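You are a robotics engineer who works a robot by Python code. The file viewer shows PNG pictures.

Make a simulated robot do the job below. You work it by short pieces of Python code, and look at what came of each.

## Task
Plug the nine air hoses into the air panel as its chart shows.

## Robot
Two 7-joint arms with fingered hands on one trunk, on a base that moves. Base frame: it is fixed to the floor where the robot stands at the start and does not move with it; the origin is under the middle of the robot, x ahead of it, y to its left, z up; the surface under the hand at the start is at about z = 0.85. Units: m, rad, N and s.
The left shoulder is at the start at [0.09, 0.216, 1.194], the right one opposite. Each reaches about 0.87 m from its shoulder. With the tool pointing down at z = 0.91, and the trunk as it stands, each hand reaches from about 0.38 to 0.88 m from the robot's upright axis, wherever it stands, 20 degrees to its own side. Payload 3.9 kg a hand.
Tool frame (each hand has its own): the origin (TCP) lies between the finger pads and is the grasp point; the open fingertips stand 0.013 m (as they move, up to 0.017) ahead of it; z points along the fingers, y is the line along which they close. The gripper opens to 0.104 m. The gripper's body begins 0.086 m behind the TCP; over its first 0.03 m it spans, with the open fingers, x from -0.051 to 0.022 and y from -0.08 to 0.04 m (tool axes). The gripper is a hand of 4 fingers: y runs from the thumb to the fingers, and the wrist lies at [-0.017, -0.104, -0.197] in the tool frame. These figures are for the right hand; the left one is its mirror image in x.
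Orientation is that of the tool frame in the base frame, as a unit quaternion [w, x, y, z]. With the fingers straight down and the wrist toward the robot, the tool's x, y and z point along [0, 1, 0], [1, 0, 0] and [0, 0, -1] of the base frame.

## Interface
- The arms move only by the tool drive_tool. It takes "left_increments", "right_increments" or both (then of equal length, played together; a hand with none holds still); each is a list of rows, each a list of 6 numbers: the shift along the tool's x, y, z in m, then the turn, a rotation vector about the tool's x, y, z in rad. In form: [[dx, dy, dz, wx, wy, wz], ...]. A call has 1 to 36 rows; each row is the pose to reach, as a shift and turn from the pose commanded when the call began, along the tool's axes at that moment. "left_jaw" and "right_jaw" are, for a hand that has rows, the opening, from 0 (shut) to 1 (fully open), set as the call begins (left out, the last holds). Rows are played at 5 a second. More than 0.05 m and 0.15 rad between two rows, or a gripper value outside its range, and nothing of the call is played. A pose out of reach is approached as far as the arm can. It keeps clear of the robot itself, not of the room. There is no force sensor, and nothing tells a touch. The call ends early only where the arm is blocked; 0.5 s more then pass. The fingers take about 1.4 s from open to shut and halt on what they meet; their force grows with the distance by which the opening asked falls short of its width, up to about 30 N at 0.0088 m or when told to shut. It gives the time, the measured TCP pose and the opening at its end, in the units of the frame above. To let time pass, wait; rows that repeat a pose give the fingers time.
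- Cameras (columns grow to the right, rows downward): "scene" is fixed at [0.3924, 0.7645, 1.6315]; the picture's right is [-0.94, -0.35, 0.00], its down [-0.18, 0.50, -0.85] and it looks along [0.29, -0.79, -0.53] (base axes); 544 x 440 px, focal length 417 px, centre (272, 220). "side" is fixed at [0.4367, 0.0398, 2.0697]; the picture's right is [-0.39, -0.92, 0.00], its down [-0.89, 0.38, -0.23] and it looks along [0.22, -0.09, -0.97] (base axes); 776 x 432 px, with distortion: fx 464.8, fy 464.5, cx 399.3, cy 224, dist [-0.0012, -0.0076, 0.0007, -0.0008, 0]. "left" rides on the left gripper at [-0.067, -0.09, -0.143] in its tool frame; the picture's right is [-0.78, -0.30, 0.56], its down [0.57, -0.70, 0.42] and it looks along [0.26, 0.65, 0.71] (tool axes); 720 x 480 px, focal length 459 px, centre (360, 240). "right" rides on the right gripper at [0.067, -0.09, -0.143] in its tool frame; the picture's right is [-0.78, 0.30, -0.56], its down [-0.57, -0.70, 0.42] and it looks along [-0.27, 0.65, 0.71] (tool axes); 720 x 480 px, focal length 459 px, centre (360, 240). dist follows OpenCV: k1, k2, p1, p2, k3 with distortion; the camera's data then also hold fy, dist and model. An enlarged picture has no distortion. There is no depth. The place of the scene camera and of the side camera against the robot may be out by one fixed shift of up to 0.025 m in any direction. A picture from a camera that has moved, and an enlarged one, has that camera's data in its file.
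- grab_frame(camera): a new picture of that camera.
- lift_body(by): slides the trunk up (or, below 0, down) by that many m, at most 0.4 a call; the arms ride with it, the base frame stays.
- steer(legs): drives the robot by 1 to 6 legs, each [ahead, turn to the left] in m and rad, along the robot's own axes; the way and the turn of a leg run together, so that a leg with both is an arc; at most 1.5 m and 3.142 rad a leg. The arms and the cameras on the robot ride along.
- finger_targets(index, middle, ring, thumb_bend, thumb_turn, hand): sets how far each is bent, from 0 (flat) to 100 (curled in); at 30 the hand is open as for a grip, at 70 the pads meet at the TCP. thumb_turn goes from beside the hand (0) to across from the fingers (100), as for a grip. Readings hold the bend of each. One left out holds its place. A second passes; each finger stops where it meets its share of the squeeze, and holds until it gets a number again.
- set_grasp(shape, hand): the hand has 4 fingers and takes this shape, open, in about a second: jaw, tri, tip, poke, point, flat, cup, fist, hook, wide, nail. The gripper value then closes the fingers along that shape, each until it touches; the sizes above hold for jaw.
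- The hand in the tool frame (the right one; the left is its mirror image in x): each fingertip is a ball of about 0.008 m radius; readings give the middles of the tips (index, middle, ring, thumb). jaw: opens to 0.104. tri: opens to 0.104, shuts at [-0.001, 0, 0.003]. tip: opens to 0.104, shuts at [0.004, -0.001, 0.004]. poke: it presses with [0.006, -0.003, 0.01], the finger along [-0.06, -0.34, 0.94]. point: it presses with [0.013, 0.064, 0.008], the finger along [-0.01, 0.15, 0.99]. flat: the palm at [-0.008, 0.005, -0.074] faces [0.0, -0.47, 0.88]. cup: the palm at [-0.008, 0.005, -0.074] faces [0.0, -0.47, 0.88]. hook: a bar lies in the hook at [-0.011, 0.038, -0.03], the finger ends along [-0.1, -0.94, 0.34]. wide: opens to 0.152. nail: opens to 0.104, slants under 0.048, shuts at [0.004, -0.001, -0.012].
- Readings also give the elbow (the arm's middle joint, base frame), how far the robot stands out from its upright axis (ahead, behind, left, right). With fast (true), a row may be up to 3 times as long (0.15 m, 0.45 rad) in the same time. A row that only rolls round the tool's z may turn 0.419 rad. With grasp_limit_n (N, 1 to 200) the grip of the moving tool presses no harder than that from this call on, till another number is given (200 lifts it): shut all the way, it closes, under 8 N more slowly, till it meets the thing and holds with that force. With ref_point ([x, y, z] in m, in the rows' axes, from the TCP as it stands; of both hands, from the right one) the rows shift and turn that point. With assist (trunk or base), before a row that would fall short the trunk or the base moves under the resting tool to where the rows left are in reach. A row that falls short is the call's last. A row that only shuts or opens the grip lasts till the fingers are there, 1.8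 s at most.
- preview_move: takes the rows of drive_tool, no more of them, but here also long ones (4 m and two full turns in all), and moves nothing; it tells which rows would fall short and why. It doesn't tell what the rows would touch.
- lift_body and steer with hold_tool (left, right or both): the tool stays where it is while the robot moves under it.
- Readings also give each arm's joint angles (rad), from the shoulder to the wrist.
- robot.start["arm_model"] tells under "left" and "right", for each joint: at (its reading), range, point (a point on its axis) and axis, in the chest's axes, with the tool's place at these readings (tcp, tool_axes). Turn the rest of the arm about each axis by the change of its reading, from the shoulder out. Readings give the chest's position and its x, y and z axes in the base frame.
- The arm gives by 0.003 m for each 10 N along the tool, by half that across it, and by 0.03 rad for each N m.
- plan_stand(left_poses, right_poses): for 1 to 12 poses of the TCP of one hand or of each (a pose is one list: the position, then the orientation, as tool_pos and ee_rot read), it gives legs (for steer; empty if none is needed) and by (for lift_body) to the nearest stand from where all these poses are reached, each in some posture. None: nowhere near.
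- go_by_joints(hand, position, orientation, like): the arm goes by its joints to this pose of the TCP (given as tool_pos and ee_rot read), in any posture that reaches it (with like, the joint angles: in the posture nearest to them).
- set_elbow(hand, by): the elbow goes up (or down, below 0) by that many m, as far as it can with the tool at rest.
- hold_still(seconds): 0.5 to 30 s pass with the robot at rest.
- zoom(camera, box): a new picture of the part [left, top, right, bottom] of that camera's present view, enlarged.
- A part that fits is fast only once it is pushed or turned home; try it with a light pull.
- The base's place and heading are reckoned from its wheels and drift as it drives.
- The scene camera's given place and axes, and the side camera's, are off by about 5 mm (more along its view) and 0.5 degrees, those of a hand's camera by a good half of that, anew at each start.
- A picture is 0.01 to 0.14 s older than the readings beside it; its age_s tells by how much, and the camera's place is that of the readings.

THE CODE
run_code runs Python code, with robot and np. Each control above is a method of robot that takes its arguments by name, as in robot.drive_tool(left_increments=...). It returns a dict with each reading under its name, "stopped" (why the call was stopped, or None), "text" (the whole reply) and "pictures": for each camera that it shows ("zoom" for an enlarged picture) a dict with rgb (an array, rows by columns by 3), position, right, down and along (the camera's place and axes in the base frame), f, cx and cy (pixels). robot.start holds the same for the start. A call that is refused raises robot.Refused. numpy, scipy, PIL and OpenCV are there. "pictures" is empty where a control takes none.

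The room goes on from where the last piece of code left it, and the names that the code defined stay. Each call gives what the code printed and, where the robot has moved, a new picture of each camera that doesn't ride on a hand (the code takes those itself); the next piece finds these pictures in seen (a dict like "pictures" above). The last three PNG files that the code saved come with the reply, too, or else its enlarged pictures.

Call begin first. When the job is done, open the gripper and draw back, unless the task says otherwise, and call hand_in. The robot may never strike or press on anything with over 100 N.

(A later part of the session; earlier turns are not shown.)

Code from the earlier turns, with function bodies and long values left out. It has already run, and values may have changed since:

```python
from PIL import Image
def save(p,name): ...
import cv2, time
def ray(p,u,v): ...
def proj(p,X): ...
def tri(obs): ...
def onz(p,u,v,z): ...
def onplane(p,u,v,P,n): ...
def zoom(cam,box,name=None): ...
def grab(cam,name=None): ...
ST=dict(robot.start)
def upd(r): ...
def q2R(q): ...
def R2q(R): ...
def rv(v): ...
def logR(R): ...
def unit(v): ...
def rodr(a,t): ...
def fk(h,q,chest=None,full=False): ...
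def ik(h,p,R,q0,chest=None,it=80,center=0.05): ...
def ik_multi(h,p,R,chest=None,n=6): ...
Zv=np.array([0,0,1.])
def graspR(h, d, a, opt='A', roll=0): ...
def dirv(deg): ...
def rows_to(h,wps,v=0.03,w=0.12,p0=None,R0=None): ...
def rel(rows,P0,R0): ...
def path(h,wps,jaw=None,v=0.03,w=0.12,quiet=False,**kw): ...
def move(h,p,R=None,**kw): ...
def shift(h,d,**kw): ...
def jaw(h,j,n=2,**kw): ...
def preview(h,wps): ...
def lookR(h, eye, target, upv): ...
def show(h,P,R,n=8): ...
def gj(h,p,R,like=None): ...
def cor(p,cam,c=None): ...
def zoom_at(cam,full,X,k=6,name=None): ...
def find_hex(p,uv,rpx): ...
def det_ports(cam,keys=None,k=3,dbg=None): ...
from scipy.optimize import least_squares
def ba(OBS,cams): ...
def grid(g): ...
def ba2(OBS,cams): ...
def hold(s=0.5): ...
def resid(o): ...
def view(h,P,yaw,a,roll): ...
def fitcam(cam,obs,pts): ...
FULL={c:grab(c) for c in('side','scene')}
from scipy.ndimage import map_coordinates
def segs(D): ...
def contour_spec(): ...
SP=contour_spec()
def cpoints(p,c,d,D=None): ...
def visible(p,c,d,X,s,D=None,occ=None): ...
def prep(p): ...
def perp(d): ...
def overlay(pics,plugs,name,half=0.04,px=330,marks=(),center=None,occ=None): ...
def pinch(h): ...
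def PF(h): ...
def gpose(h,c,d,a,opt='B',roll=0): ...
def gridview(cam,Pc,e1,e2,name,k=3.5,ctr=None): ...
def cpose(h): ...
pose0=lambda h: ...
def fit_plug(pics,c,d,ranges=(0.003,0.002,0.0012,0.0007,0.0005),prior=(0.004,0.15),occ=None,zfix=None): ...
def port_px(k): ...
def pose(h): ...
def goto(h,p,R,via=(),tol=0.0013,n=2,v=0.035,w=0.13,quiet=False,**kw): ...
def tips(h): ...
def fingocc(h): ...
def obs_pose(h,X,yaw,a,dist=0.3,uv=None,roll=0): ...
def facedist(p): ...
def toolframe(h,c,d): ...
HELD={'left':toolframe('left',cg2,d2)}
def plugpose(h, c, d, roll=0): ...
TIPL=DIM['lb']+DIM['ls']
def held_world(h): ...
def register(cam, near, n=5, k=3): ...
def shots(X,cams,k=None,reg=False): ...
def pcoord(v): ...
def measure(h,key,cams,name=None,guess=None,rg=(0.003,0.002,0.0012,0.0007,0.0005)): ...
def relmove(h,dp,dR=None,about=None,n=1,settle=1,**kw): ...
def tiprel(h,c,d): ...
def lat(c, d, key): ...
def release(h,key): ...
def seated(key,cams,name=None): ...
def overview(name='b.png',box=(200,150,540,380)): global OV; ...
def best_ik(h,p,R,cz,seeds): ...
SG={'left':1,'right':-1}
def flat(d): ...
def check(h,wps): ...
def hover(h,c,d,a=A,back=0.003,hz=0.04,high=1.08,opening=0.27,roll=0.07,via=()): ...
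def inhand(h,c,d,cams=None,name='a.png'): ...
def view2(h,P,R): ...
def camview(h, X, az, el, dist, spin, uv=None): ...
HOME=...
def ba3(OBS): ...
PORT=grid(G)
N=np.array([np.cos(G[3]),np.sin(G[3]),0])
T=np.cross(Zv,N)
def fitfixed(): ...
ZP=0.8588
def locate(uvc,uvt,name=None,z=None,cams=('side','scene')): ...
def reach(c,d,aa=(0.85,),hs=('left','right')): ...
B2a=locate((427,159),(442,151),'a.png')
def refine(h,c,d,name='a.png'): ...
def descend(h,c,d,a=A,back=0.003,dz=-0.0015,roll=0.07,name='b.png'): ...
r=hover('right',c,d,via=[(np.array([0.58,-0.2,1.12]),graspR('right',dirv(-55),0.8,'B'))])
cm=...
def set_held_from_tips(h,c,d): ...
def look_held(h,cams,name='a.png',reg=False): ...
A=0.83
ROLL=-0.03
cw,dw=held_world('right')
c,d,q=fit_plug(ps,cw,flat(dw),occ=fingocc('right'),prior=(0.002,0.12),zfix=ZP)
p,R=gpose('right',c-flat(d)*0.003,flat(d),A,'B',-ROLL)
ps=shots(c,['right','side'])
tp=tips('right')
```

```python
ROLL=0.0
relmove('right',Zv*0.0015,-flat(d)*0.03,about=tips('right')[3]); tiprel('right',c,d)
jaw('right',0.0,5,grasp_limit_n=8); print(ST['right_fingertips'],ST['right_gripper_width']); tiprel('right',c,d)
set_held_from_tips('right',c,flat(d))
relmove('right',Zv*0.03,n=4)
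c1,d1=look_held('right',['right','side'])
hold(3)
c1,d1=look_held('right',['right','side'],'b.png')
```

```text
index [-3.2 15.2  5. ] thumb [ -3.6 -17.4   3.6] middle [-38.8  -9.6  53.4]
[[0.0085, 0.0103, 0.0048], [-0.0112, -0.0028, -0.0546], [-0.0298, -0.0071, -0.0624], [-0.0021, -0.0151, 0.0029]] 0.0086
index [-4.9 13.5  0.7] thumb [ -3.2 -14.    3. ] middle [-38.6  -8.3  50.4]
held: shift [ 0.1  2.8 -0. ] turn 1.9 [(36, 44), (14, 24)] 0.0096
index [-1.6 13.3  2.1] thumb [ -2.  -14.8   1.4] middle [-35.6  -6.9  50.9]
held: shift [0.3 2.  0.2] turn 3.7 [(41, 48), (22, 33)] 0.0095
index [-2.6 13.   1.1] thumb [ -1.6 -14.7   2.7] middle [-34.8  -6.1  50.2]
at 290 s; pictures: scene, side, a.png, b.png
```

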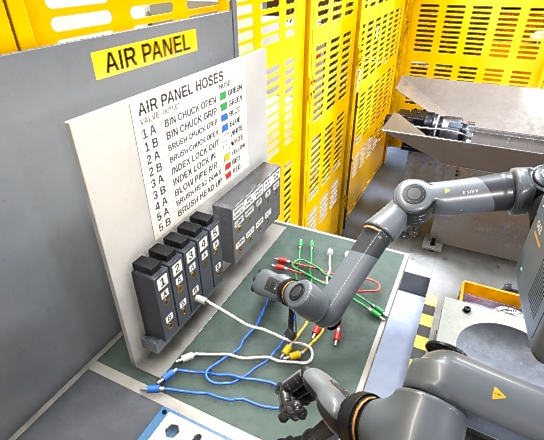

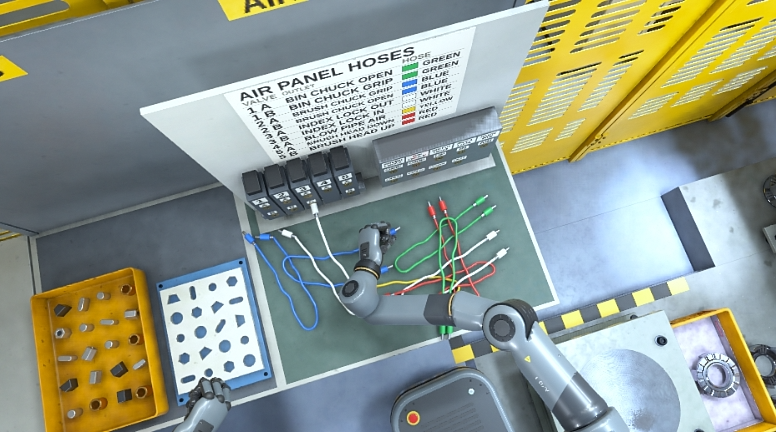

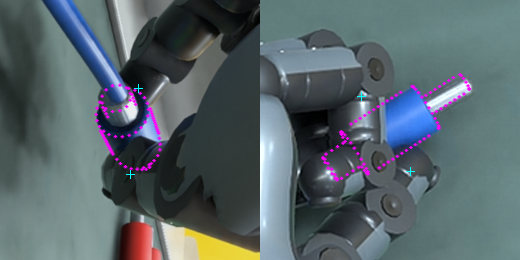

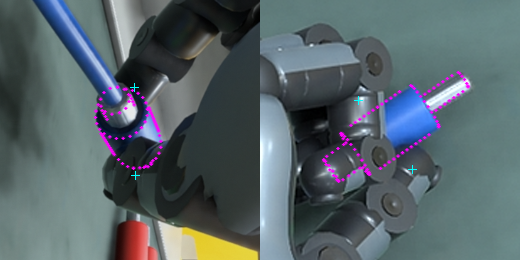

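```python
COLOR=[None]
def iscol(px,col):
    r,g,b=px[...,0],px[...,1],px[...,2]
    if col=='blue': return (b>r*1.45+8)&(b>g*1.2)
    if col=='red': return (r>g*1.45+8)&(r>b*1.45)
    if col=='green': return (g>r*1.4+8)&(g>b*1.15)
    if col=='yellow': return (r>b*1.5+15)&(g>b*1.3+10)
    return px.min(-1)>105
def fit_plug(pics,c,d,ranges=(0.003,0.002,0.0012,0.0007,0.0005),prior=(0.004,0.15),occ=None,zfix=None):
    c0=np.array(c,float); d0=unit(d); c=c0.copy(); d=d0.copy(); col=COLOR[0]; npi=len(pics); sh=np.zeros((npi,2)); body=SP[:,0]==1; side=SP[:,1]==0
    sig=np.array([0.00035 if p.get('cam') in FULL else (0.0004 if p.get('nreg',0)>=2 else 0.0009) for p in pics])*(1 if npi>1 else 0.01)
    for rg in ranges:
        M=[]
        for ip,p in enumerate(pics):
            img=prep(p); H,W=img.shape[:2]; X,tan,s,rad=cpoints(p,c,d); vis=visible(p,c,d,X,s,None,occ)
            mpp=((c-p['position'])@p['along'])/p['f']
            uv=proj(p,X); tt=proj(p,X+tan*1e-4)-uv; ln=np.linalg.norm(tt,axis=1); tt/=ln[:,None]+1e-9; nn=np.c_[-tt[:,1],tt[:,0]]
            out=proj(p,X+rad*1e-4)-uv; nn*=np.where((out*nn).sum(1)<0,-1,1)[:,None]; uv=uv+sh[ip]/mpp
            n=max(3,int(rg/mpp*2)); kk=max(2,int(round(0.0003/mpp*2))); k2=3*kk; offs=np.arange(-n-k2,n+k2+1)*0.5
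            vis&=(uv[:,0]>3)&(uv[:,0]<W-3)&(uv[:,1]>3)&(uv[:,1]<H-3)
            prof=0
            for k in(-1,0,1):
                Q=uv[:,None,:]+nn[:,None,:]*offs[None,:,None]+k*tt[:,None,:]*0.0004/mpp-0.5
                prof=prof+np.stack([map_coordinates(img[...,ch],[Q[...,1],Q[...,0]],order=1,mode='nearest') for ch in range(3)],-1)/3
            L=2*n+1; df=prof[:,k2+kk:k2+kk+L]-prof[:,k2-kk:k2-kk+L]; mu=df.mean(2); g=np.sqrt(mu**2*1.5+4*((df-mu[...,None])**2).sum(2)); of=offs[k2:k2+L]
            lm=np.zeros_like(g,bool); lm[:,1:-1]=(g[:,1:-1]>=g[:,:-2])&(g[:,1:-1]>g[:,2:])
            if col:
                ci=iscol(prof[:,:L],col); co=iscol(prof[:,2*k2:2*k2+L],col)
                lm&=np.where(body[:,None],np.where(side[:,None],ci&(~co if col!='white' else (mu<0)),ci|co),True)
            sc=np.sqrt(np.minimum(g,np.where(body,150,40)[:,None]))*np.exp(-0.5*(of*mpp/rg)**2)*lm; j=sc.argmax(1); gm=g[np.arange(len(j)),j]
            ok=vis&(gm>8)&(sc.max(1)>0)
            M.append((p,ok,uv+nn*of[j][:,None],nn,mpp,np.clip(gm/40,0.3,1)*np.where(body,1,0.7)))
        a,b=perp(d)
        def un(x): return c+x[:3],unit(d+(a*x[3]+b*x[4])*50),sh+x[5:].reshape(-1,2)
        def res(x):
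            cc,dd,ss=un(x); r=[]
            for ip,(p,ok,tg,nn,mpp,w) in enumerate(M):
                e=(((proj(p,cpoints(p,cc,dd)[0])+ss[ip]/mpp-tg)*nn).sum(1)*mpp/(rg/4))[ok]; r.append(np.sign(e)*np.sqrt(np.log1p(e**2))*w[ok]*0.6)
            r+=[(cc-c0)/prior[0],(dd-d0)/prior[1],(ss/sig[:,None]).ravel()]
            if zfix is not None: r+=[[(cc[2]-zfix)/0.0006,dd[2]/0.04]]
            return np.concatenate(r)
        s=least_squares(res,np.zeros(5+2*npi),x_scale=0.001,max_nfev=15)
        c,d,sh=un(s.x)
    q=[]
    for ip,(p,ok,tg,nn,mpp,w) in enumerate(M):
        e=((proj(p,cpoints(p,c,d)[0])+sh[ip]/mpp-tg)*nn).sum(1)*mpp; q.append((int((ok&(np.abs(e)<0.00025)).sum()),round(float(np.linalg.norm(sh[ip]))*1000,1)))
    return c,d,q
def measure(h,key,cams,name=None,guess=None,prior=(0.002,0.1)):
    cw,dw=guess or held_world(h); ps=shots(cw+dw*0.008,cams,reg=True)
    c,d,q=fit_plug(ps,cw,dw,occ=fingocc(h),prior=prior)
    tip=pcoord(c+d*TIPL-PORT[key])*1000
    print(key,'tip',np.round(tip,1),'ang',np.round(np.degrees(pcoord(d)[1:]),1),'dev',np.round(pcoord(c-cw)*1000,1),q,'w',ST[h+'_gripper_width'])
    if name: overlay(ps,[(c,d)],name,px=260,marks=[PORT[key]],center=c+d*0.008,half=0.033,occ=fingocc(h))
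    return c,d
def present(h,key,cams,via=(),stand=0.02):
    wps=list(via)+[plugpose(h,PORT[key]-N*(TIPL+0.05),N),plugpose(h,PORT[key]-N*(TIPL+stand),N)]
    if not check(h,wps+[plugpose(h,PORT[key]-N*(TIPL-0.02),N)]): return None
    goto(h,*wps[-1],via=wps[:-1],v=0.02,w=0.1,n=1,quiet=True)
    c,d=measure(h,key,cams,'a.png'); tiprel(h,c,d); return c,d
COLOR[0]='blue'
c1,d1=look_held('right',['right','side']); HELD['right']=toolframe('right',c1,d1)
CAMS=['right','scene','side']
r=present('right','BRC_OPEN',CAMS,via=[(pose('right')[0]+Zv*0.05,pose('right')[1])]); print(ST['right_joint angles'])
```

```text
held: shift [0.7 1.7 0.2] turn 2.7 [(33, 0.6), (18, 0.2)] 0.0095
index [-3.2 12.6  1.2] thumb [ -1.5 -15.1   2.8] middle [-34.5  -7.2  50.6]
BRC_OPEN tip [-20.6  -0.3   2. ] ang [1.7 3.5] dev [-0.4 -0.7  0.1] [(25, 0.4), (7, 0.0), (2, 0.1)] w 0.01
index [-1.7 14.6 -0.1] thumb [ -3.  -14.8   2.3] middle [-31.6  -4.6  52.9]
[1.335, 0.96, -1.67, 1.395, -0.356, -0.082, 1.203]
at 294 s; pictures: scene, side, a.png
```

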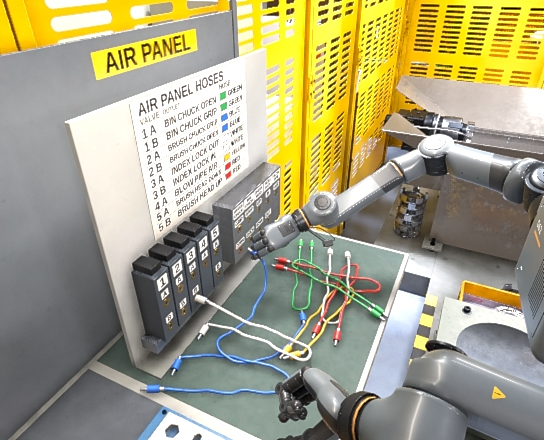

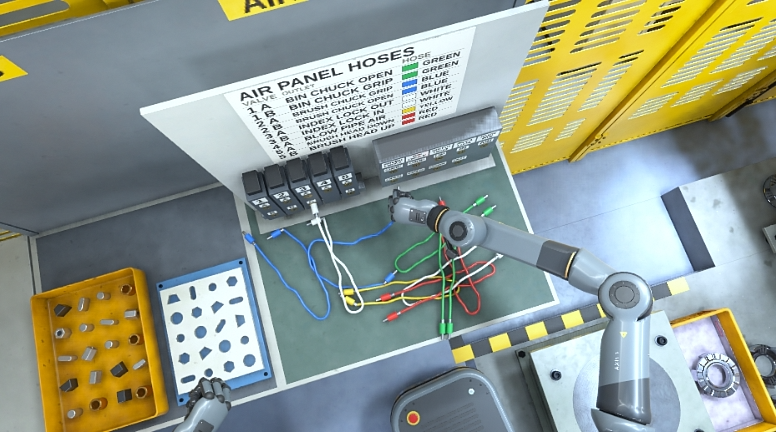

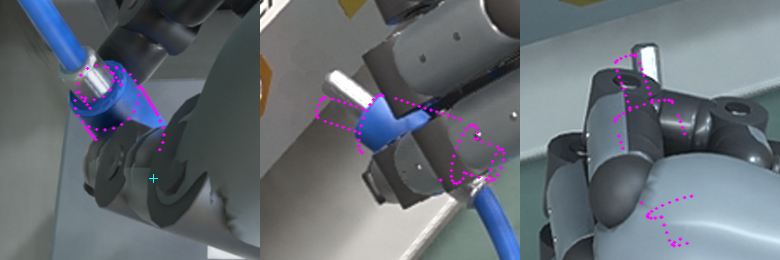

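```python
def quick_score(pics,c,d,occ,tol=0.0008):
    s=0
    for p in pics:
        if '_g' not in p:
            img=prep(p); mpp=((c-p['position'])@p['along'])/p['f']; sg=max(1,0.0005/mpp)
            b=cv2.GaussianBlur(img,(0,0),sg); p['_g']=(cv2.Sobel(b,cv2.CV_32F,1,0)*sg/8*2.5,cv2.Sobel(b,cv2.CV_32F,0,1)*sg/8*2.5); p['_m']=cv2.GaussianBlur(iscol(img,COLOR[0]).astype('float32'),(0,0),sg)
        X,tan,ss,rad=cpoints(p,c,d); vw=p['position']-X
        vis=(SP[:,1]==0)|((rad*vw).sum(1)>0)|((np.where(SP[:,2]>0.5,1,-1)*(vw@d))>0)
        u=vw/np.linalg.norm(vw,axis=1)[:,None]
        for Cc,r in occ:
            w=Cc-X; t=np.clip((w*u).sum(1),0,None); vis&=np.linalg.norm(w-u*t[:,None],axis=1)>r
        uv=proj(p,X); tt=proj(p,X+tan*1e-4)-uv; tt/=np.linalg.norm(tt,axis=1)[:,None]+1e-9
        H,W=p['_m'].shape; I=np.clip(uv[:,1].astype(int),0,H-1); J=np.clip(uv[:,0].astype(int),0,W-1)
        gn=np.linalg.norm(p['_g'][0][I,J]*-tt[:,1:2]+p['_g'][1][I,J]*tt[:,0:1],axis=1); gt=np.linalg.norm(p['_g'][0][I,J]*tt[:,0:1]+p['_g'][1][I,J]*tt[:,1:2],axis=1)
        e=np.clip((gn-gt)/50,0,1); m=p['_m'][I,J]
        s+=(e*np.where(SP[:,0]==1,np.clip(m*4,0,1),0.8*(1-m)))[vis].sum()
    return s
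def search_fit(ps,cw,dw,occ,span=32,pivot=None):
    a,b=perp(dw); cand=[]; pv=cw if pivot is None else pivot
    for i in np.arange(-span,span+1,4):
        for j in np.arange(-span,span+1,4):
            if i*i+j*j>span*span: continue
            d=unit(dw+a*np.tan(np.radians(i))+b*np.tan(np.radians(j))); c=pv+d*((cw-pv)@dw)+(cw-pv-dw*((cw-pv)@dw))
            cand.append((quick_score(ps,c,d,occ),c,d))
    cand.sort(key=lambda x:-x[0]); starts=[(cw,dw)]
    for s,c,d in cand:
        if all(d@d2<np.cos(np.radians(7)) for _,d2 in starts): starts.append((c,d))
        if len(starts)>=5: break
    res=[]
    for c,d in starts:
        c1,d1,q=fit_plug(ps,c,d,occ=occ,prior=(0.002,0.12)); res.append((sum(a for a,b in q)-3*sum(b**2 for a,b in q),c1,d1,q))
    res.sort(key=lambda x:-x[0]); return res[0][1:]
def measure(h,key,cams,name=None,guess=None,prior=(0.002,0.1),search=False):
    cw,dw=guess or held_world(h); ps=shots(cw+dw*0.008,cams,reg=True); occ=fingocc(h)
    if not search:
        c,d,q=fit_plug(ps,cw,dw,occ=occ,prior=prior)
        if sum(a for a,b in q)<18*len(ps) and guess is None: search=True
    if search:
        tp=tips(h); c,d,q=search_fit(ps,cw,dw,occ,pivot=(tp[0]+tp[3])/2)
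    tip=pcoord(c+d*TIPL-PORT[key])*1000
    print(key,'tip',np.round(tip,1),'ang',np.round(np.degrees(pcoord(d)[1:]),1),'dev',np.round(pcoord(c-cw)*1000,1),q,'w',ST[h+'_gripper_width'],'S' if search else '')
    if name: overlay(ps,[(c,d)],name,px=260,marks=[PORT[key]],center=c+d*0.008,half=0.033,occ=occ)
    return c,d
t0=time.time(); c,d=measure('right','BRC_OPEN',CAMS,'a.png',search=True); tiprel('right',c,d); print(time.time()-t0)
overview()
```

```text
BRC_OPEN tip [-21.1  -5.8   7.1] ang [-11.   15.6] dev [ 0.7 -0.1 -0.5] [(30, 0.5), (20, 0.1), (6, 0.0)] w 0.01 S
index [-5.6 13.1  2.1] thumb [  0.2 -15.9   2.8] middle [-18.4 -13.2  58.7]
19.340076684951782
at 294 s; pictures: a.png, b.png
```

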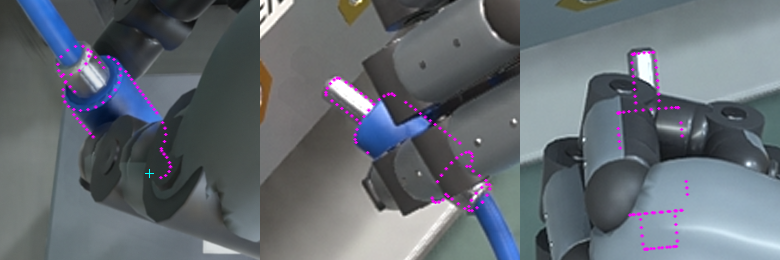

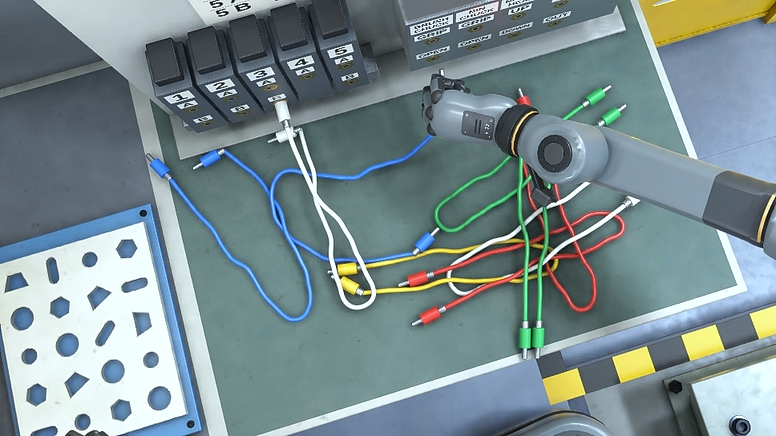

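```python
h='right'; key='BRC_OPEN'
jaw(h,0.0,2,grasp_limit_n=12)
def aim(h,key,c,d,depth,dt,n=2):
    # bring the tip to the port axis at this depth, and the plug to direction dt
    tip=c+d*TIPL; ax=np.cross(d,dt); ax=ax/max(1e-9,np.linalg.norm(ax))*np.arccos(min(1,d@dt))
    HELD[h]=toolframe(h,c,d); dp=PORT[key]+N*depth-tip
    relmove(h,dp,ax,about=tip,n=max(n,int(np.linalg.norm(ax)/0.06)+1,int(np.linalg.norm(dp)/0.006)+1))
dt=unit(N+Zv*np.tan(np.radians(9)))
aim(h,key,c,d,-0.008,dt)
c,d=measure(h,key,CAMS,'a.png'); tiprel(h,c,d)
```

```text
BRC_OPEN tip [-8.7  1.2  3.1] ang [ 2. 13.] dev [ 0.4 -0.2  1. ] [(33, 0.7), (24, 0.1), (3, 0.0)] w 0.0102 
index [-5.7 13.4  1.7] thumb [  0.3 -13.5   3.6] middle [-14.3  -9.9  60.7]
at 298 s; pictures: scene, side, a.png
```

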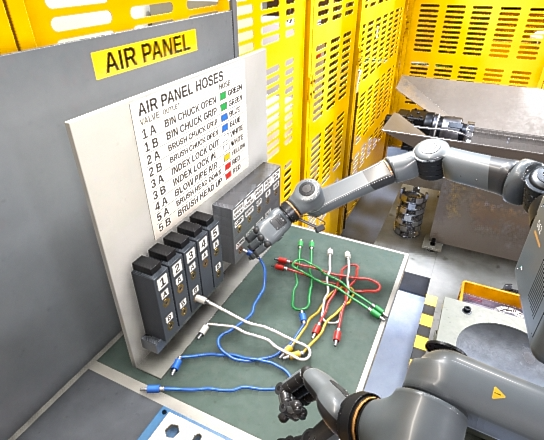

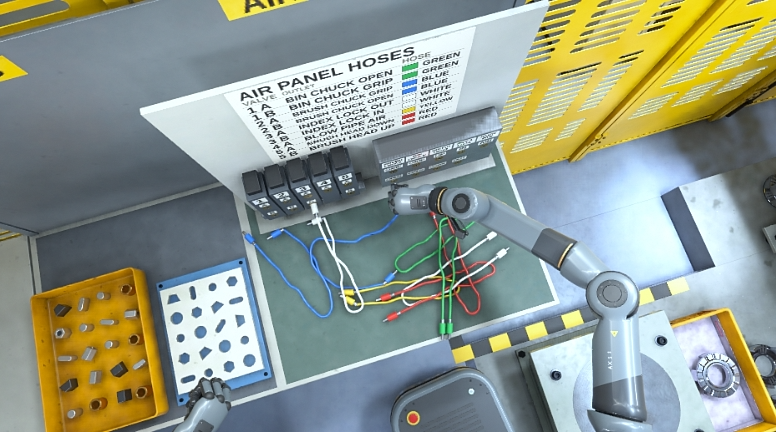

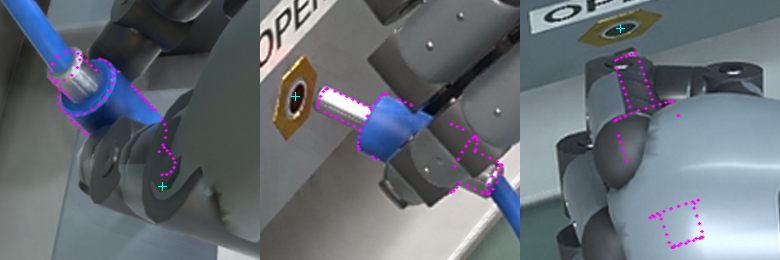

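```python
aim(h,key,c,d,-0.0015,d)
c,d=measure(h,key,CAMS,'a.png'); tiprel(h,c,d)
if np.linalg.norm(pcoord(c+d*TIPL-PORT[key])[1:])<0.002:
    aim(h,key,c,d,0.003,d)
    c,d=measure(h,key,CAMS,'b.png'); tiprel(h,c,d)
```

```text
BRC_OPEN tip [-1.  -1.4  0. ] ang [ 0.9 14.6] dev [ 0.1 -0.3 -0.2] [(27, 0.3), (26, 0.1), (4, 0.0)] w 0.0116 S
index [-4.9 12.   3.3] thumb [ -0.7 -14.    3.3] middle [-14. -10.  63.]
BRC_OPEN tip [ 1.1 -0.1 -0.4] ang [ 2.3 12.5] dev [-0.8 -0.3  0.2] [(27, 0.5), (25, 0.1), (4, 0.1)] w 0.0108 
index [-3.9 12.3  2.6] thumb [  1.3 -13.7   3.2] middle [-15.9  -9.1  62.1]
at 300 s; pictures: scene, side, a.png, b.png
```

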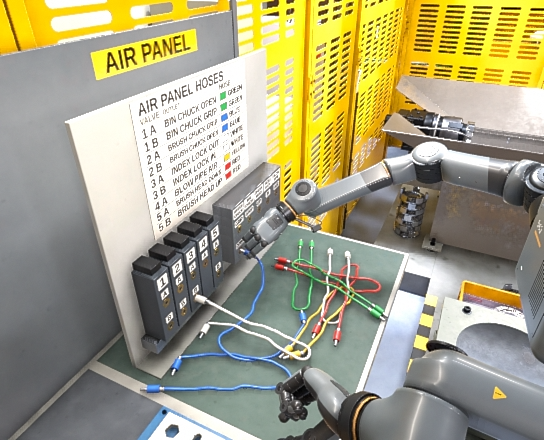

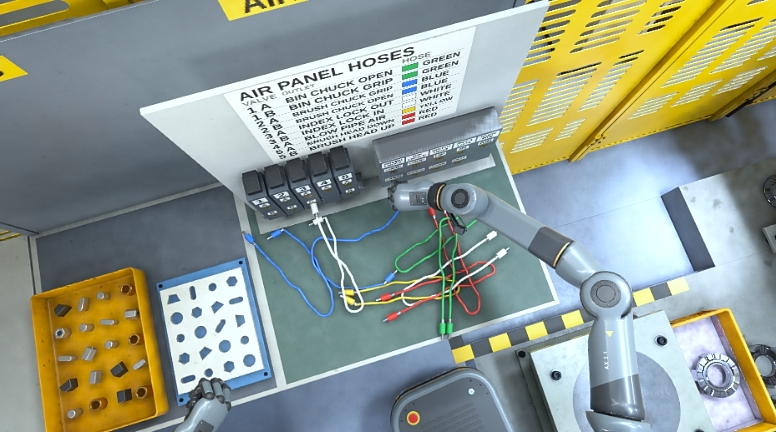

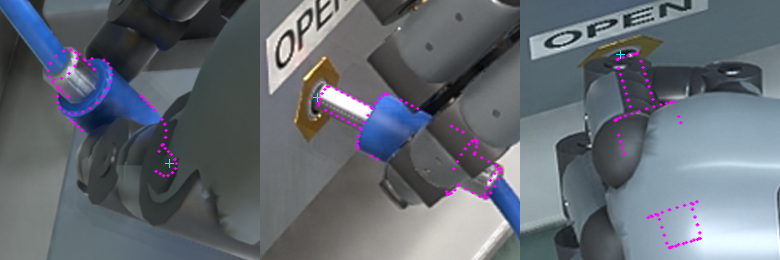

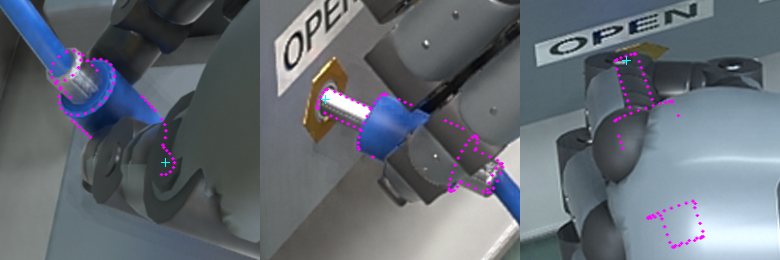

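```python
def level(h,key,c,d,fwd=0.002,frac=1.0,back_pitch=0.0):
    off=c-PORT[key]; off-=N*(off@N)
    relmove(h,-off*frac+N*fwd,-T*back_pitch,about=c,n=3)
    cn=c-off*frac+N*fwd*0.5; tip=PORT[key]+N*max(0.002,(c+d*TIPL-PORT[key])@N); dn=unit(tip-cn); return cn,dn
g=level(h,key,c,d,0.002,0.6,0.05)
c,d=measure(h,key,CAMS,'a.png',guess=g); tiprel(h,c,d)
g=level(h,key,c,d,0.002,1.0,0.05)
c,d=measure(h,key,CAMS,'b.png',guess=g); tiprel(h,c,d)
```

```text
BRC_OPEN tip [ 1.9 -0.1 -0.5] ang [1.6 8.2] dev [-0.6 -0.3 -1.9] [(29, 0.6), (27, 0.1), (2, 0.1)] w 0.0079 
index [-4.  12.4  2.7] thumb [  0.6 -12.8   4.2] middle [-23.2  -9.1  61.2]
BRC_OPEN tip [ 4.3  0.2 -0.6] ang [0.4 2.6] dev [ 1.1  0.1 -1.8] [(38, 0.1), (25, 0.2), (6, 0.2)] w 0.0078 
index [-5.1 12.8  2.3] thumb [ -0.3 -12.4   4.4] middle [-32.1  -9.2  57.4]
at 302 s; pictures: scene, side, a.png, b.png
```

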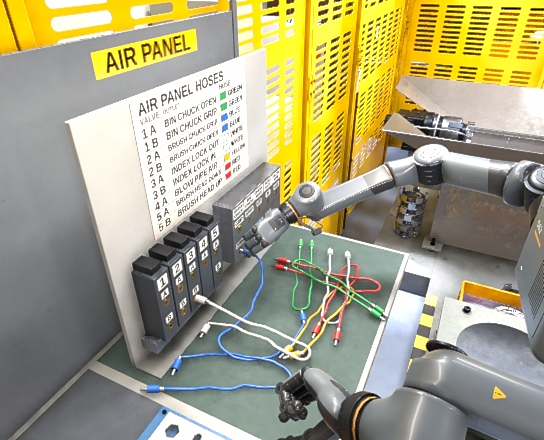

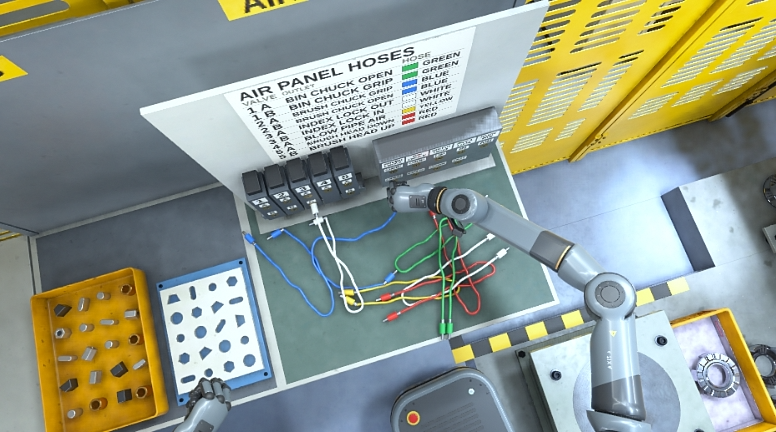

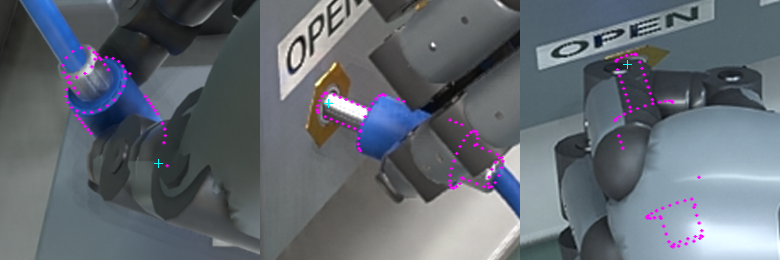

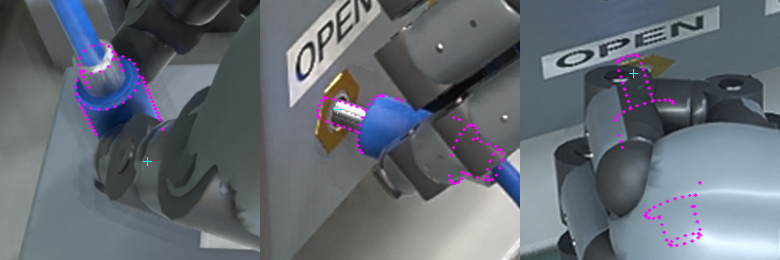

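```python
g=level(h,key,c,d,0.003,1.0,0.04)
c,d=measure(h,key,CAMS,'a.png',guess=(g[0]+N*0.001,g[1])); tiprel(h,c,d)
def depth(key,c,d): return (c+d*TIPL-PORT[key])@N
def regrasp(h,key,c,d,cams):
    jaw(h,0.22,3)
    cn=PORT[key]+N*(depth(key,c,d)-TIPL)
    p,R=gpose(h,cn-N*0.004-Zv*0.002,N,0.87,'B',0)
    goto(h,p,R,v=0.005,w=0.06,n=2,quiet=True)
    c,d=measure(h,key,cams,'b.png',guess=(c,d)); tiprel(h,c,d); return c,d
if depth(key,c,d)>0.0055: c,d=regrasp(h,key,c,d,CAMS)
```

```text
BRC_OPEN tip [ 7.9  0.1 -0.5] ang [0.6 0.1] dev [ 1.  -0.2 -0.6] [(35, 0.4), (20, 0.1), (0, 0.1)] w 0.0076 
index [-4.4 12.8  2.4] thumb [  0.6 -13.2   5. ] middle [-36.1  -9.   55. ]
BRC_OPEN tip [ 7.6  2.3 -0.7] ang [ 1.2 -0. ] dev [-0.3  1.9 -0.1] [(45, 0.1), (12, 0.1), (3, 0.0)] w 0.0214 
index [-0.7 19.1 -0.9] thumb [ -4.1 -20.7  -2.1] middle [-32.   -9.7  40.6]
at 306 s; pictures: scene, side, a.png, b.png
```

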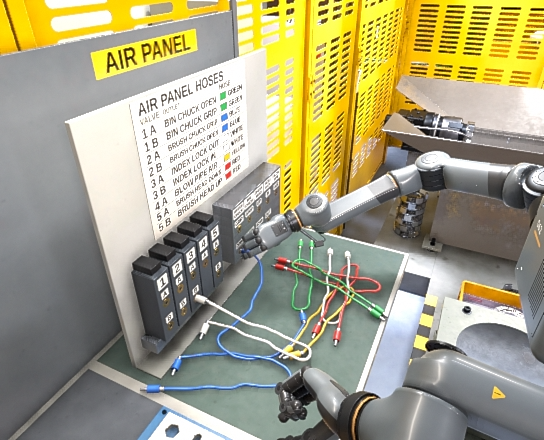

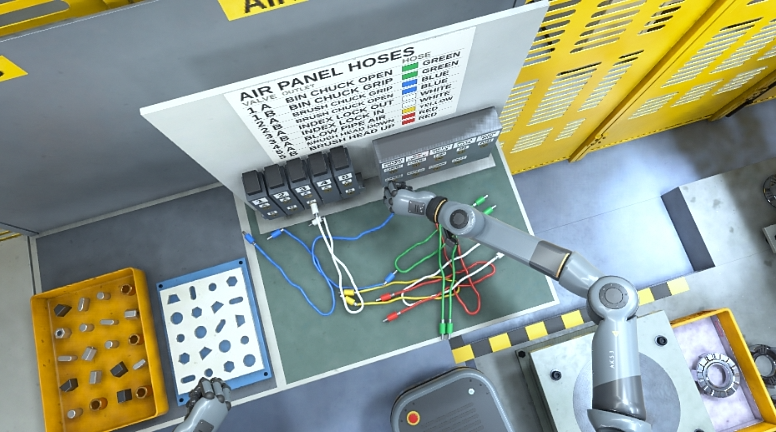

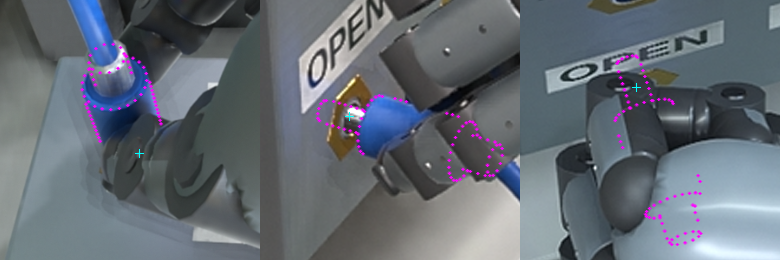

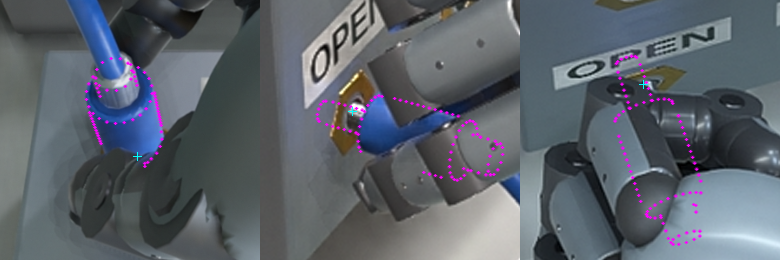

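```python
def inbore(key,dep): return PORT[key]+N*(dep-TIPL),N
def bore_depth(h,key,cams,dep0,name=None,rng_=(4,18)):
    c0=inbore(key,dep0)[0]; ps=shots(c0,cams,reg=True); occ=fingocc(h) if h else []
    ds=np.arange(rng_[0],rng_[1],0.5)/1000; sc=[quick_score(ps,inbore(key,x)[0],N,occ) for x in ds]; dep=ds[int(np.argmax(sc))]
    c,d,q=fit_plug(ps,*inbore(key,dep),ranges=(0.0015,0.001,0.0006),occ=occ,prior=(0.0007,0.03))
    print(key,'depth %.1f (scan %.1f)'%(depth(key,c,d)*1000,dep*1000),'lat',np.round(pcoord(c-PORT[key])[1:]*1000,1),q,'chest x',ST['chest position'][0],('pinch %.1f w %s'%((tips(h)[[0,3]].mean(0)-PORT[key])@N*1000,ST[h+'_gripper_width']) if h else ''))
    if name: overlay(ps,[(c,d)],name,px=240,center=c+d*0.008,half=0.033,occ=occ)
    return depth(key,c,d)
def push_home(h,key,cams,dep):
    jaw(h,0.0,4,grasp_limit_n=10); cmd=dep
    relmove(h,N*(0.019-cmd),n=5); cmd=0.019
    for i in range(4):
        dep=bore_depth(h,key,cams,0.013,'a.png')
        if dep>0.0155 or (dep>0.0135 and cmd>0.0215): break
        relmove(h,N*0.002,n=2); cmd+=0.002
    if dep<0.0135: print('NOT HOME'); return False
    relmove(h,N*(0.0105-cmd),n=4)
    dep=bore_depth(h,key,cams,0.014,'b.png')
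    relmove(h,N*0.003,n=1)
    return dep>0.0133
relmove(h,-N*0.0015)
ok=push_home(h,key,CAMS,0.0076); print(ok)
```

```text
BRC_OPEN depth 9.4 (scan 9.0) lat [ 0.8 -0.2] [(39, 0.1), (24, 0.2), (3, 0.1)] chest x -0.0022 pinch -21.1 w 0.0102
BRC_OPEN depth 4.7 (scan 4.5) lat [ 0.6 -0.3] [(25, 0.1), (9, 0.2), (5, 0.1)] chest x -0.0029 pinch -19.0 w 0.0102
BRC_OPEN depth 9.2 (scan 8.5) lat [ 0.5 -0.3] [(32, 0.1), (5, 0.2), (6, 0.0)] chest x -0.0019 pinch -14.5 w 0.0102
BRC_OPEN depth 13.9 (scan 13.5) lat [ 0.4 -0.3] [(37, 0.0), (16, 0.1), (1, 0.0)] chest x -0.0024 pinch -14.2 w 0.0094
BRC_OPEN depth 13.9 (scan 13.5) lat [ 0.  -0.4] [(26, 0.1), (23, 0.2), (1, 0.1)] chest x 0.0013 pinch -16.5 w 0.0077
True
at 314 s; pictures: scene, side, a.png, b.png
```

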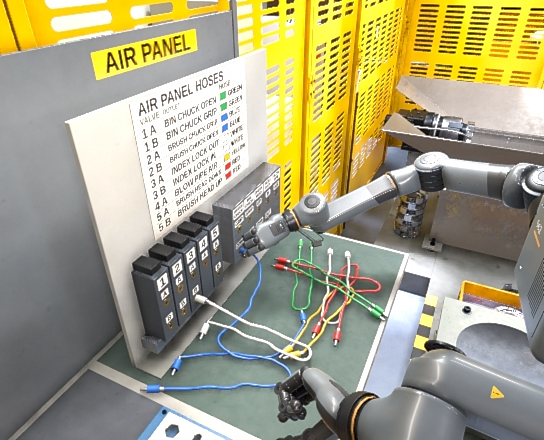

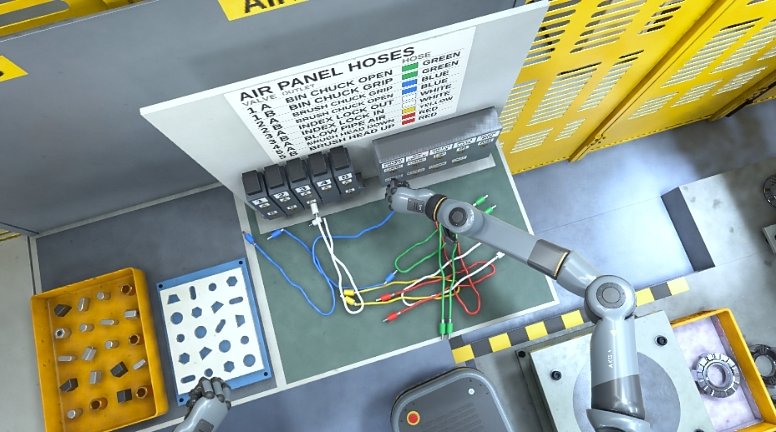

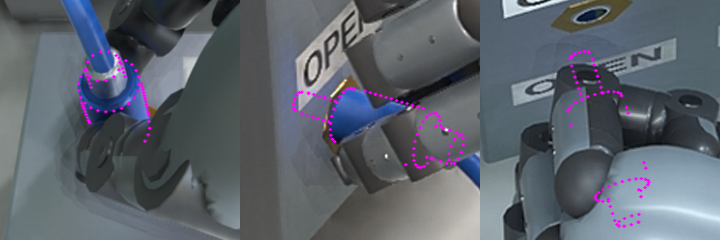

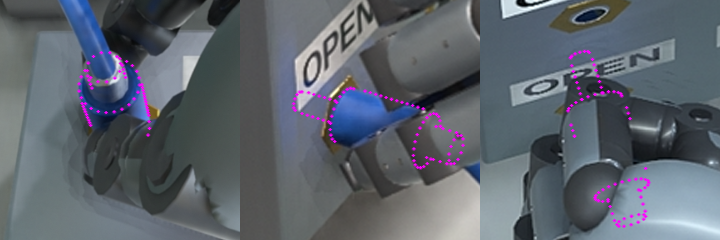

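```python
def park(h,z=1.12):
    p,R=pose(h); p1=p-N*max(0,0.12-facedist(p)); p1[2]=max(p[2],z)
    goto(h,*HOME[h],via=[(p1,R)],n=0,quiet=True,v=0.04)
def seated(key,cams=('scene','side'),name=None):
    cw=PORT[key]-N*(TIPL-0.0143); ps=shots(cw,cams,reg=True); c,d,q=fit_plug(ps,cw,N,prior=(0.003,0.08))
    print(key,'seated? tip',np.round(pcoord(c+d*TIPL-PORT[key])*1000,1),'ang',np.round(np.degrees(pcoord(d)[1:]),1),q)
    if name: overlay(ps,[(c,d)],name,px=200,half=0.035)
    return c,d
release(h,key); park(h); seated(key,name='a.png'); overview()
```

```text
BRC_OPEN seated? tip [14.   0.9  1.7] ang [1.3 5.4] [(42, 0.1), (32, 0.1)]
at 322 s; pictures: scene, side, a.png, b.png
```

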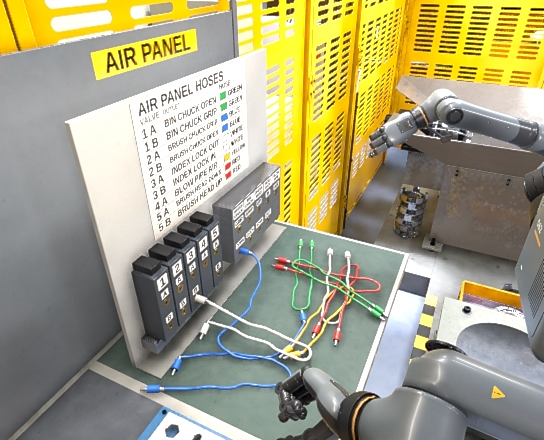

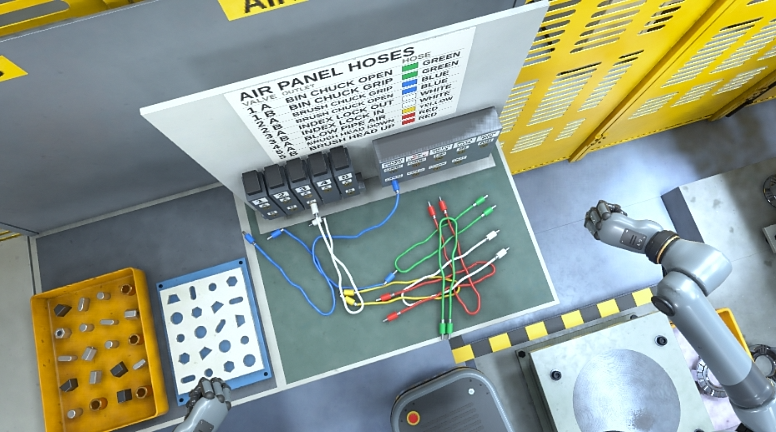

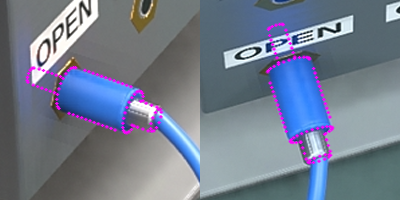

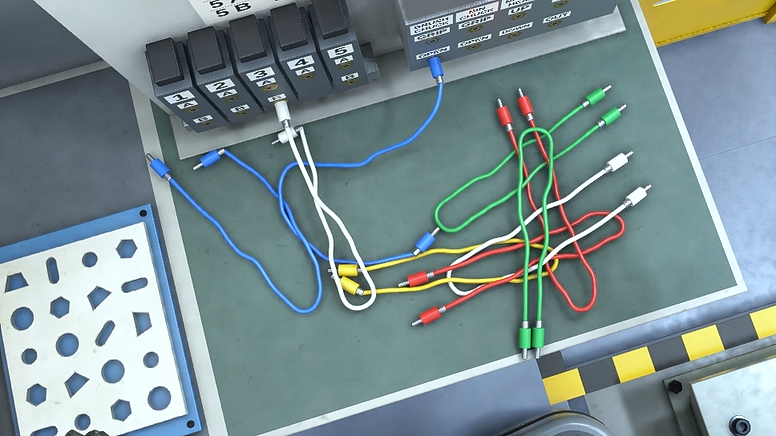

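```python
def zview(X,name,k=4,cams=('side','scene')):
    ims=[]; ZV.clear()
    for cam in cams:
        z=cor(zoom_at(cam,FULL[cam],X,k),cam); ZV[cam]=z; ims.append(np.asarray(z['rgb']).astype('uint8')[:432])
    Image.fromarray(np.hstack(ims)).save(name)
ZV={}
zview(np.array([0.67,0.12,0.86]),'a.png',4)
B2b=locate((425,242),(437,229),'b.png'); reach(*B2b,(0.83,))
```

```text
plug [0.5856 0.0108 0.8583] yaw -64 pitch 2 [(53, 0.3), (41, 0.3)]
   left 0.83 (np.float64(0.53), array([ 0.7,  0.5, -0.4,  1.3,  1.9, -1.5, -2.1]))
   right 0.83 (np.float64(0.4), array([ 0.5, -0. , -0.9,  1.4, -0.7, -1.5,  0.5]))
at 322 s; pictures: a.png, b.png
```

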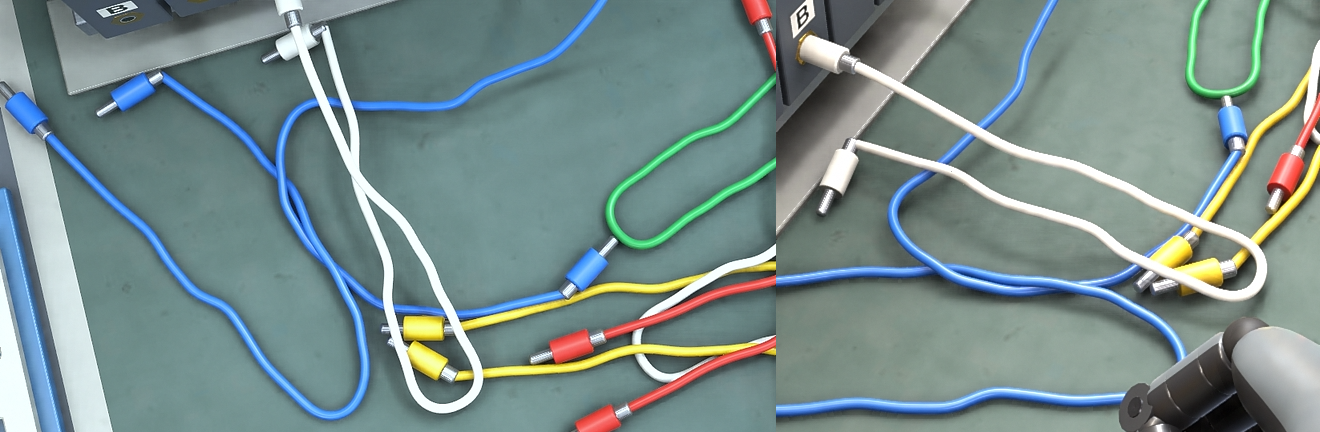

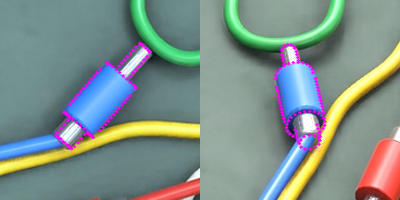

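```python
def pick(h,c,d,a=None,back=0.005,opening=0.27,via=(),force=12,dz=0.0,lift=0.03,own=True,high=1.08):
    a=A if a is None else a; c=np.array(c); dh=flat(d)
    r=hover(h,c,d,a=a,back=back,opening=opening,roll=0.0,via=via,high=high)
    if r is None: return None
    if own and np.linalg.norm(r[0]-c)<0.005: c=c+(r[0]-c)*np.array([0.6,0.6,0.3])
    p,R=gpose(h,c-dh*back,dh,a,'B',0)
    goto(h,p+Zv*0.016,R,v=0.012,quiet=True,n=2)
    goto(h,p+Zv*0.007,R,v=0.005,quiet=True,n=0)
    jaw(h,0.18,3); tiprel(h,c,dh)
    goto(h,p+Zv*dz,R,v=0.004,quiet=True,n=0)
    jaw(h,0.0,4,grasp_limit_n=force); tiprel(h,c,dh)
    set_held_from_tips(h,c,unit(d))
    if lift:
        relmove(h,Zv*lift,n=4); cams=[h,'side','scene']
        c1,d1=look_held(h,cams,'b.png')
    return True
def hand_tilt(h):
    R=pose(h)[1]@PF(h); return np.arctan2(R[:,2]@N,-R[2,2]) if False else np.arctan2(R[:,2]@N,np.linalg.norm(np.cross(R[:,2],N)))
def enter(h,key,cams,c,d):
    for it,dep in enumerate([-0.009,-0.002,-0.002,-0.002]):
        pitch=np.arcsin(d[2]); allow=hand_tilt(h)-0.66; res=max(0,pitch-allow)
        dt=unit(N+Zv*np.tan(res)) if it==0 or np.arccos(min(1,d@unit(N+Zv*np.tan(res))))>0.06 else d
        aim(h,key,c,d,dep,dt); c,d=measure(h,key,cams,'a.png'); e=pcoord(c+d*TIPL-PORT[key])
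        if it>0 and np.linalg.norm(e[1:])<0.0015 and e[0]>-0.004: break
    else:
        print('not lined up'); return None
    aim(h,key,c,d,0.003,d); c,d=measure(h,key,cams,'a.png')
    for it in range(5):
        e=pcoord(c+d*TIPL-PORT[key])
        if e[0]>0.006: tiprel(h,c,d); return c,d
        if np.linalg.norm(e[1:])>0.0025: print('tip off the port'); return None
        ang=np.arccos(min(1,d@N)); g=level(h,key,c,d,0.0025,0.6 if ang>0.15 else 1.0,max(0,min(0.06,0.8-hand_tilt(h))))
        c,d=measure(h,key,cams,'a.png',guess=g)
        if abs(depth(key,c,d)-depth(key,*held_world(h)))>0.006 or ST[h+'_gripper_width']<0.005: print('hold doubtful'); return None
    if depth(key,c,d)>0.0055: return c,d
    print('does not go in'); return None
def pinch_in(h,key): return (tips(h)[[0,3]].mean(0)-PORT[key])@N
def push_home(h,key,cams,c,d):
    jaw(h,0.22,3); dep=depth(key,c,d)
    goto(h,*gpose(h,inbore(key,dep)[0]-N*0.005-Zv*0.002,N,0.87,'B',0),v=0.005,w=0.06,n=2,quiet=True)
    c,d=measure(h,key,cams,'b.png',guess=inbore(key,dep),prior=(0.0015,0.08)); dep1=depth(key,c,d); tiprel(h,*inbore(key,dep1))
    if abs(dep1-dep)>0.002 or np.arccos(min(1,d@N))>0.14: print('plug moved when let go'); return False
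    jaw(h,0.0,4,grasp_limit_n=10); off=(dep+dep1)/2-pinch_in(h,key); cmd=dep
    relmove(h,N*(0.019-cmd),n=5); cmd=0.019; log=[]
    for i in range(5):
        dp=pinch_in(h,key)+off; log.append((round(cmd*1000),round(dp*1000,1),ST['chest position'][0]))
        if dp>0.0152 or cmd>0.0265: break
        relmove(h,N*0.002,n=2); cmd+=0.002
    if dp<0.0135: print('NOT HOME',log); relmove(h,N*(dp-cmd),n=3); return False
    relmove(h,N*(0.0105-cmd),n=4); dp=pinch_in(h,key)+off; print('push',log,'under pull %.1f'%(dp*1000),ST['chest position'][0],'w',ST[h+'_gripper_width'])
    c,d=measure(h,key,cams,'b.png',guess=inbore(key,0.0143),prior=(0.0015,0.05))
    relmove(h,N*0.003,n=1)
    return depth(key,c,d)>0.013
COLOR[0]='red'
R1a=locate((417,279),(398,285),'c.png'); reach(*R1a,(0.83,),['left'])
h='left'; c,d=R1a
print(preview(h,[(np.array([0.55,0.2,1.1]),graspR(h,dirv(50),A,'B')),gpose(h,c+Zv*0.2,flat(d),A),gpose(h,c,flat(d),A)]))
```

```text
plug [0.5433 0.0397 0.8589] yaw 86 pitch -1 [(41, 0.0), (47, 0.0)]
   left 0.83 (np.float64(0.25), array([ 0.4, -0.1, -0.8,  1.4, -1. , -1.8,  0.6]))
every row is in reach
left fingertips at the last pose, as now bent (base frame): [[0.568, 0.04, 0.858], [0.535, 0.015, 0.9], [0.527, 0.022, 0.918], [0.524, 0.042, 0.855]]
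at 322 s; pictures: scene, side, c.png
```

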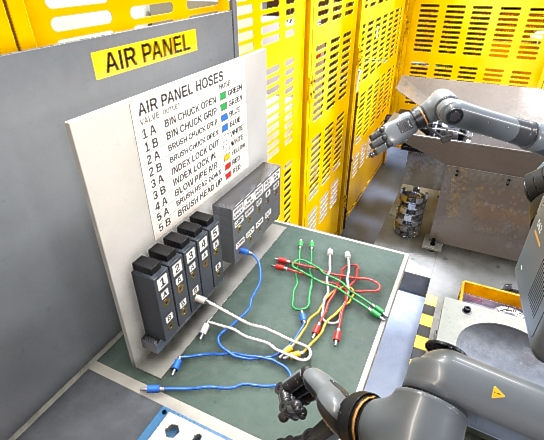

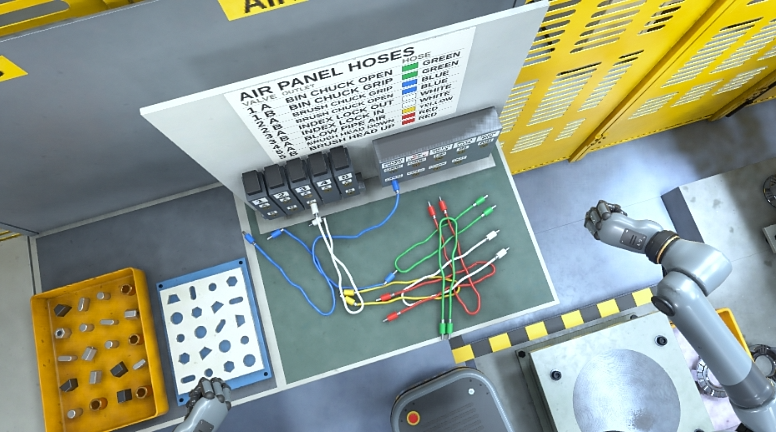

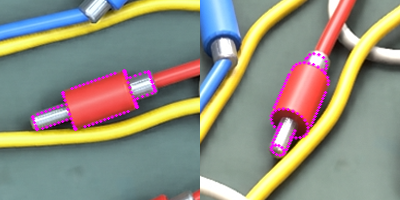

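```python
R1b=locate((431,316),(412,325),'c.png'); reach(*R1b,(0.83,),['left'])
c,d=R1b; c[2]=ZP
ok=pick('left',c,d,via=[(np.array([0.52,0.2,1.1]),graspR('left',dirv(55),A,'B'))]); print(ok,ST['left_joint angles'],ST['left_elbow'])
```

```text
plug [0.4907 0.0432 0.8592] yaw 94 pitch -4 [(35, 0.3), (58, 0.3)]
   left 0.83 (np.float64(0.16), array([ 0.3, -0.2, -0.8,  1.4, -1.2, -1.9,  0.6]))
PREVIEW left hand would fall short: row 1, 2, 3, 4 (row 1: joint 2, 4 at its end (1 is at the shoulder); short by 0.071 m and 0.175 rad; another posture of the arm reaches the last pose; with assist the robot looks for a place from which the rows are in reach)
left fingertips at the last pose, as now bent (base frame): [[0.516, 0.042, 0.858], [0.486, 0.012
None [1.74, 2.33, -1.709, 2.204, 2.208, -0.646, -1.518] [-0.0063, 0.4825, 1.265]
at 322 s; pictures: scene, side, c.png
```

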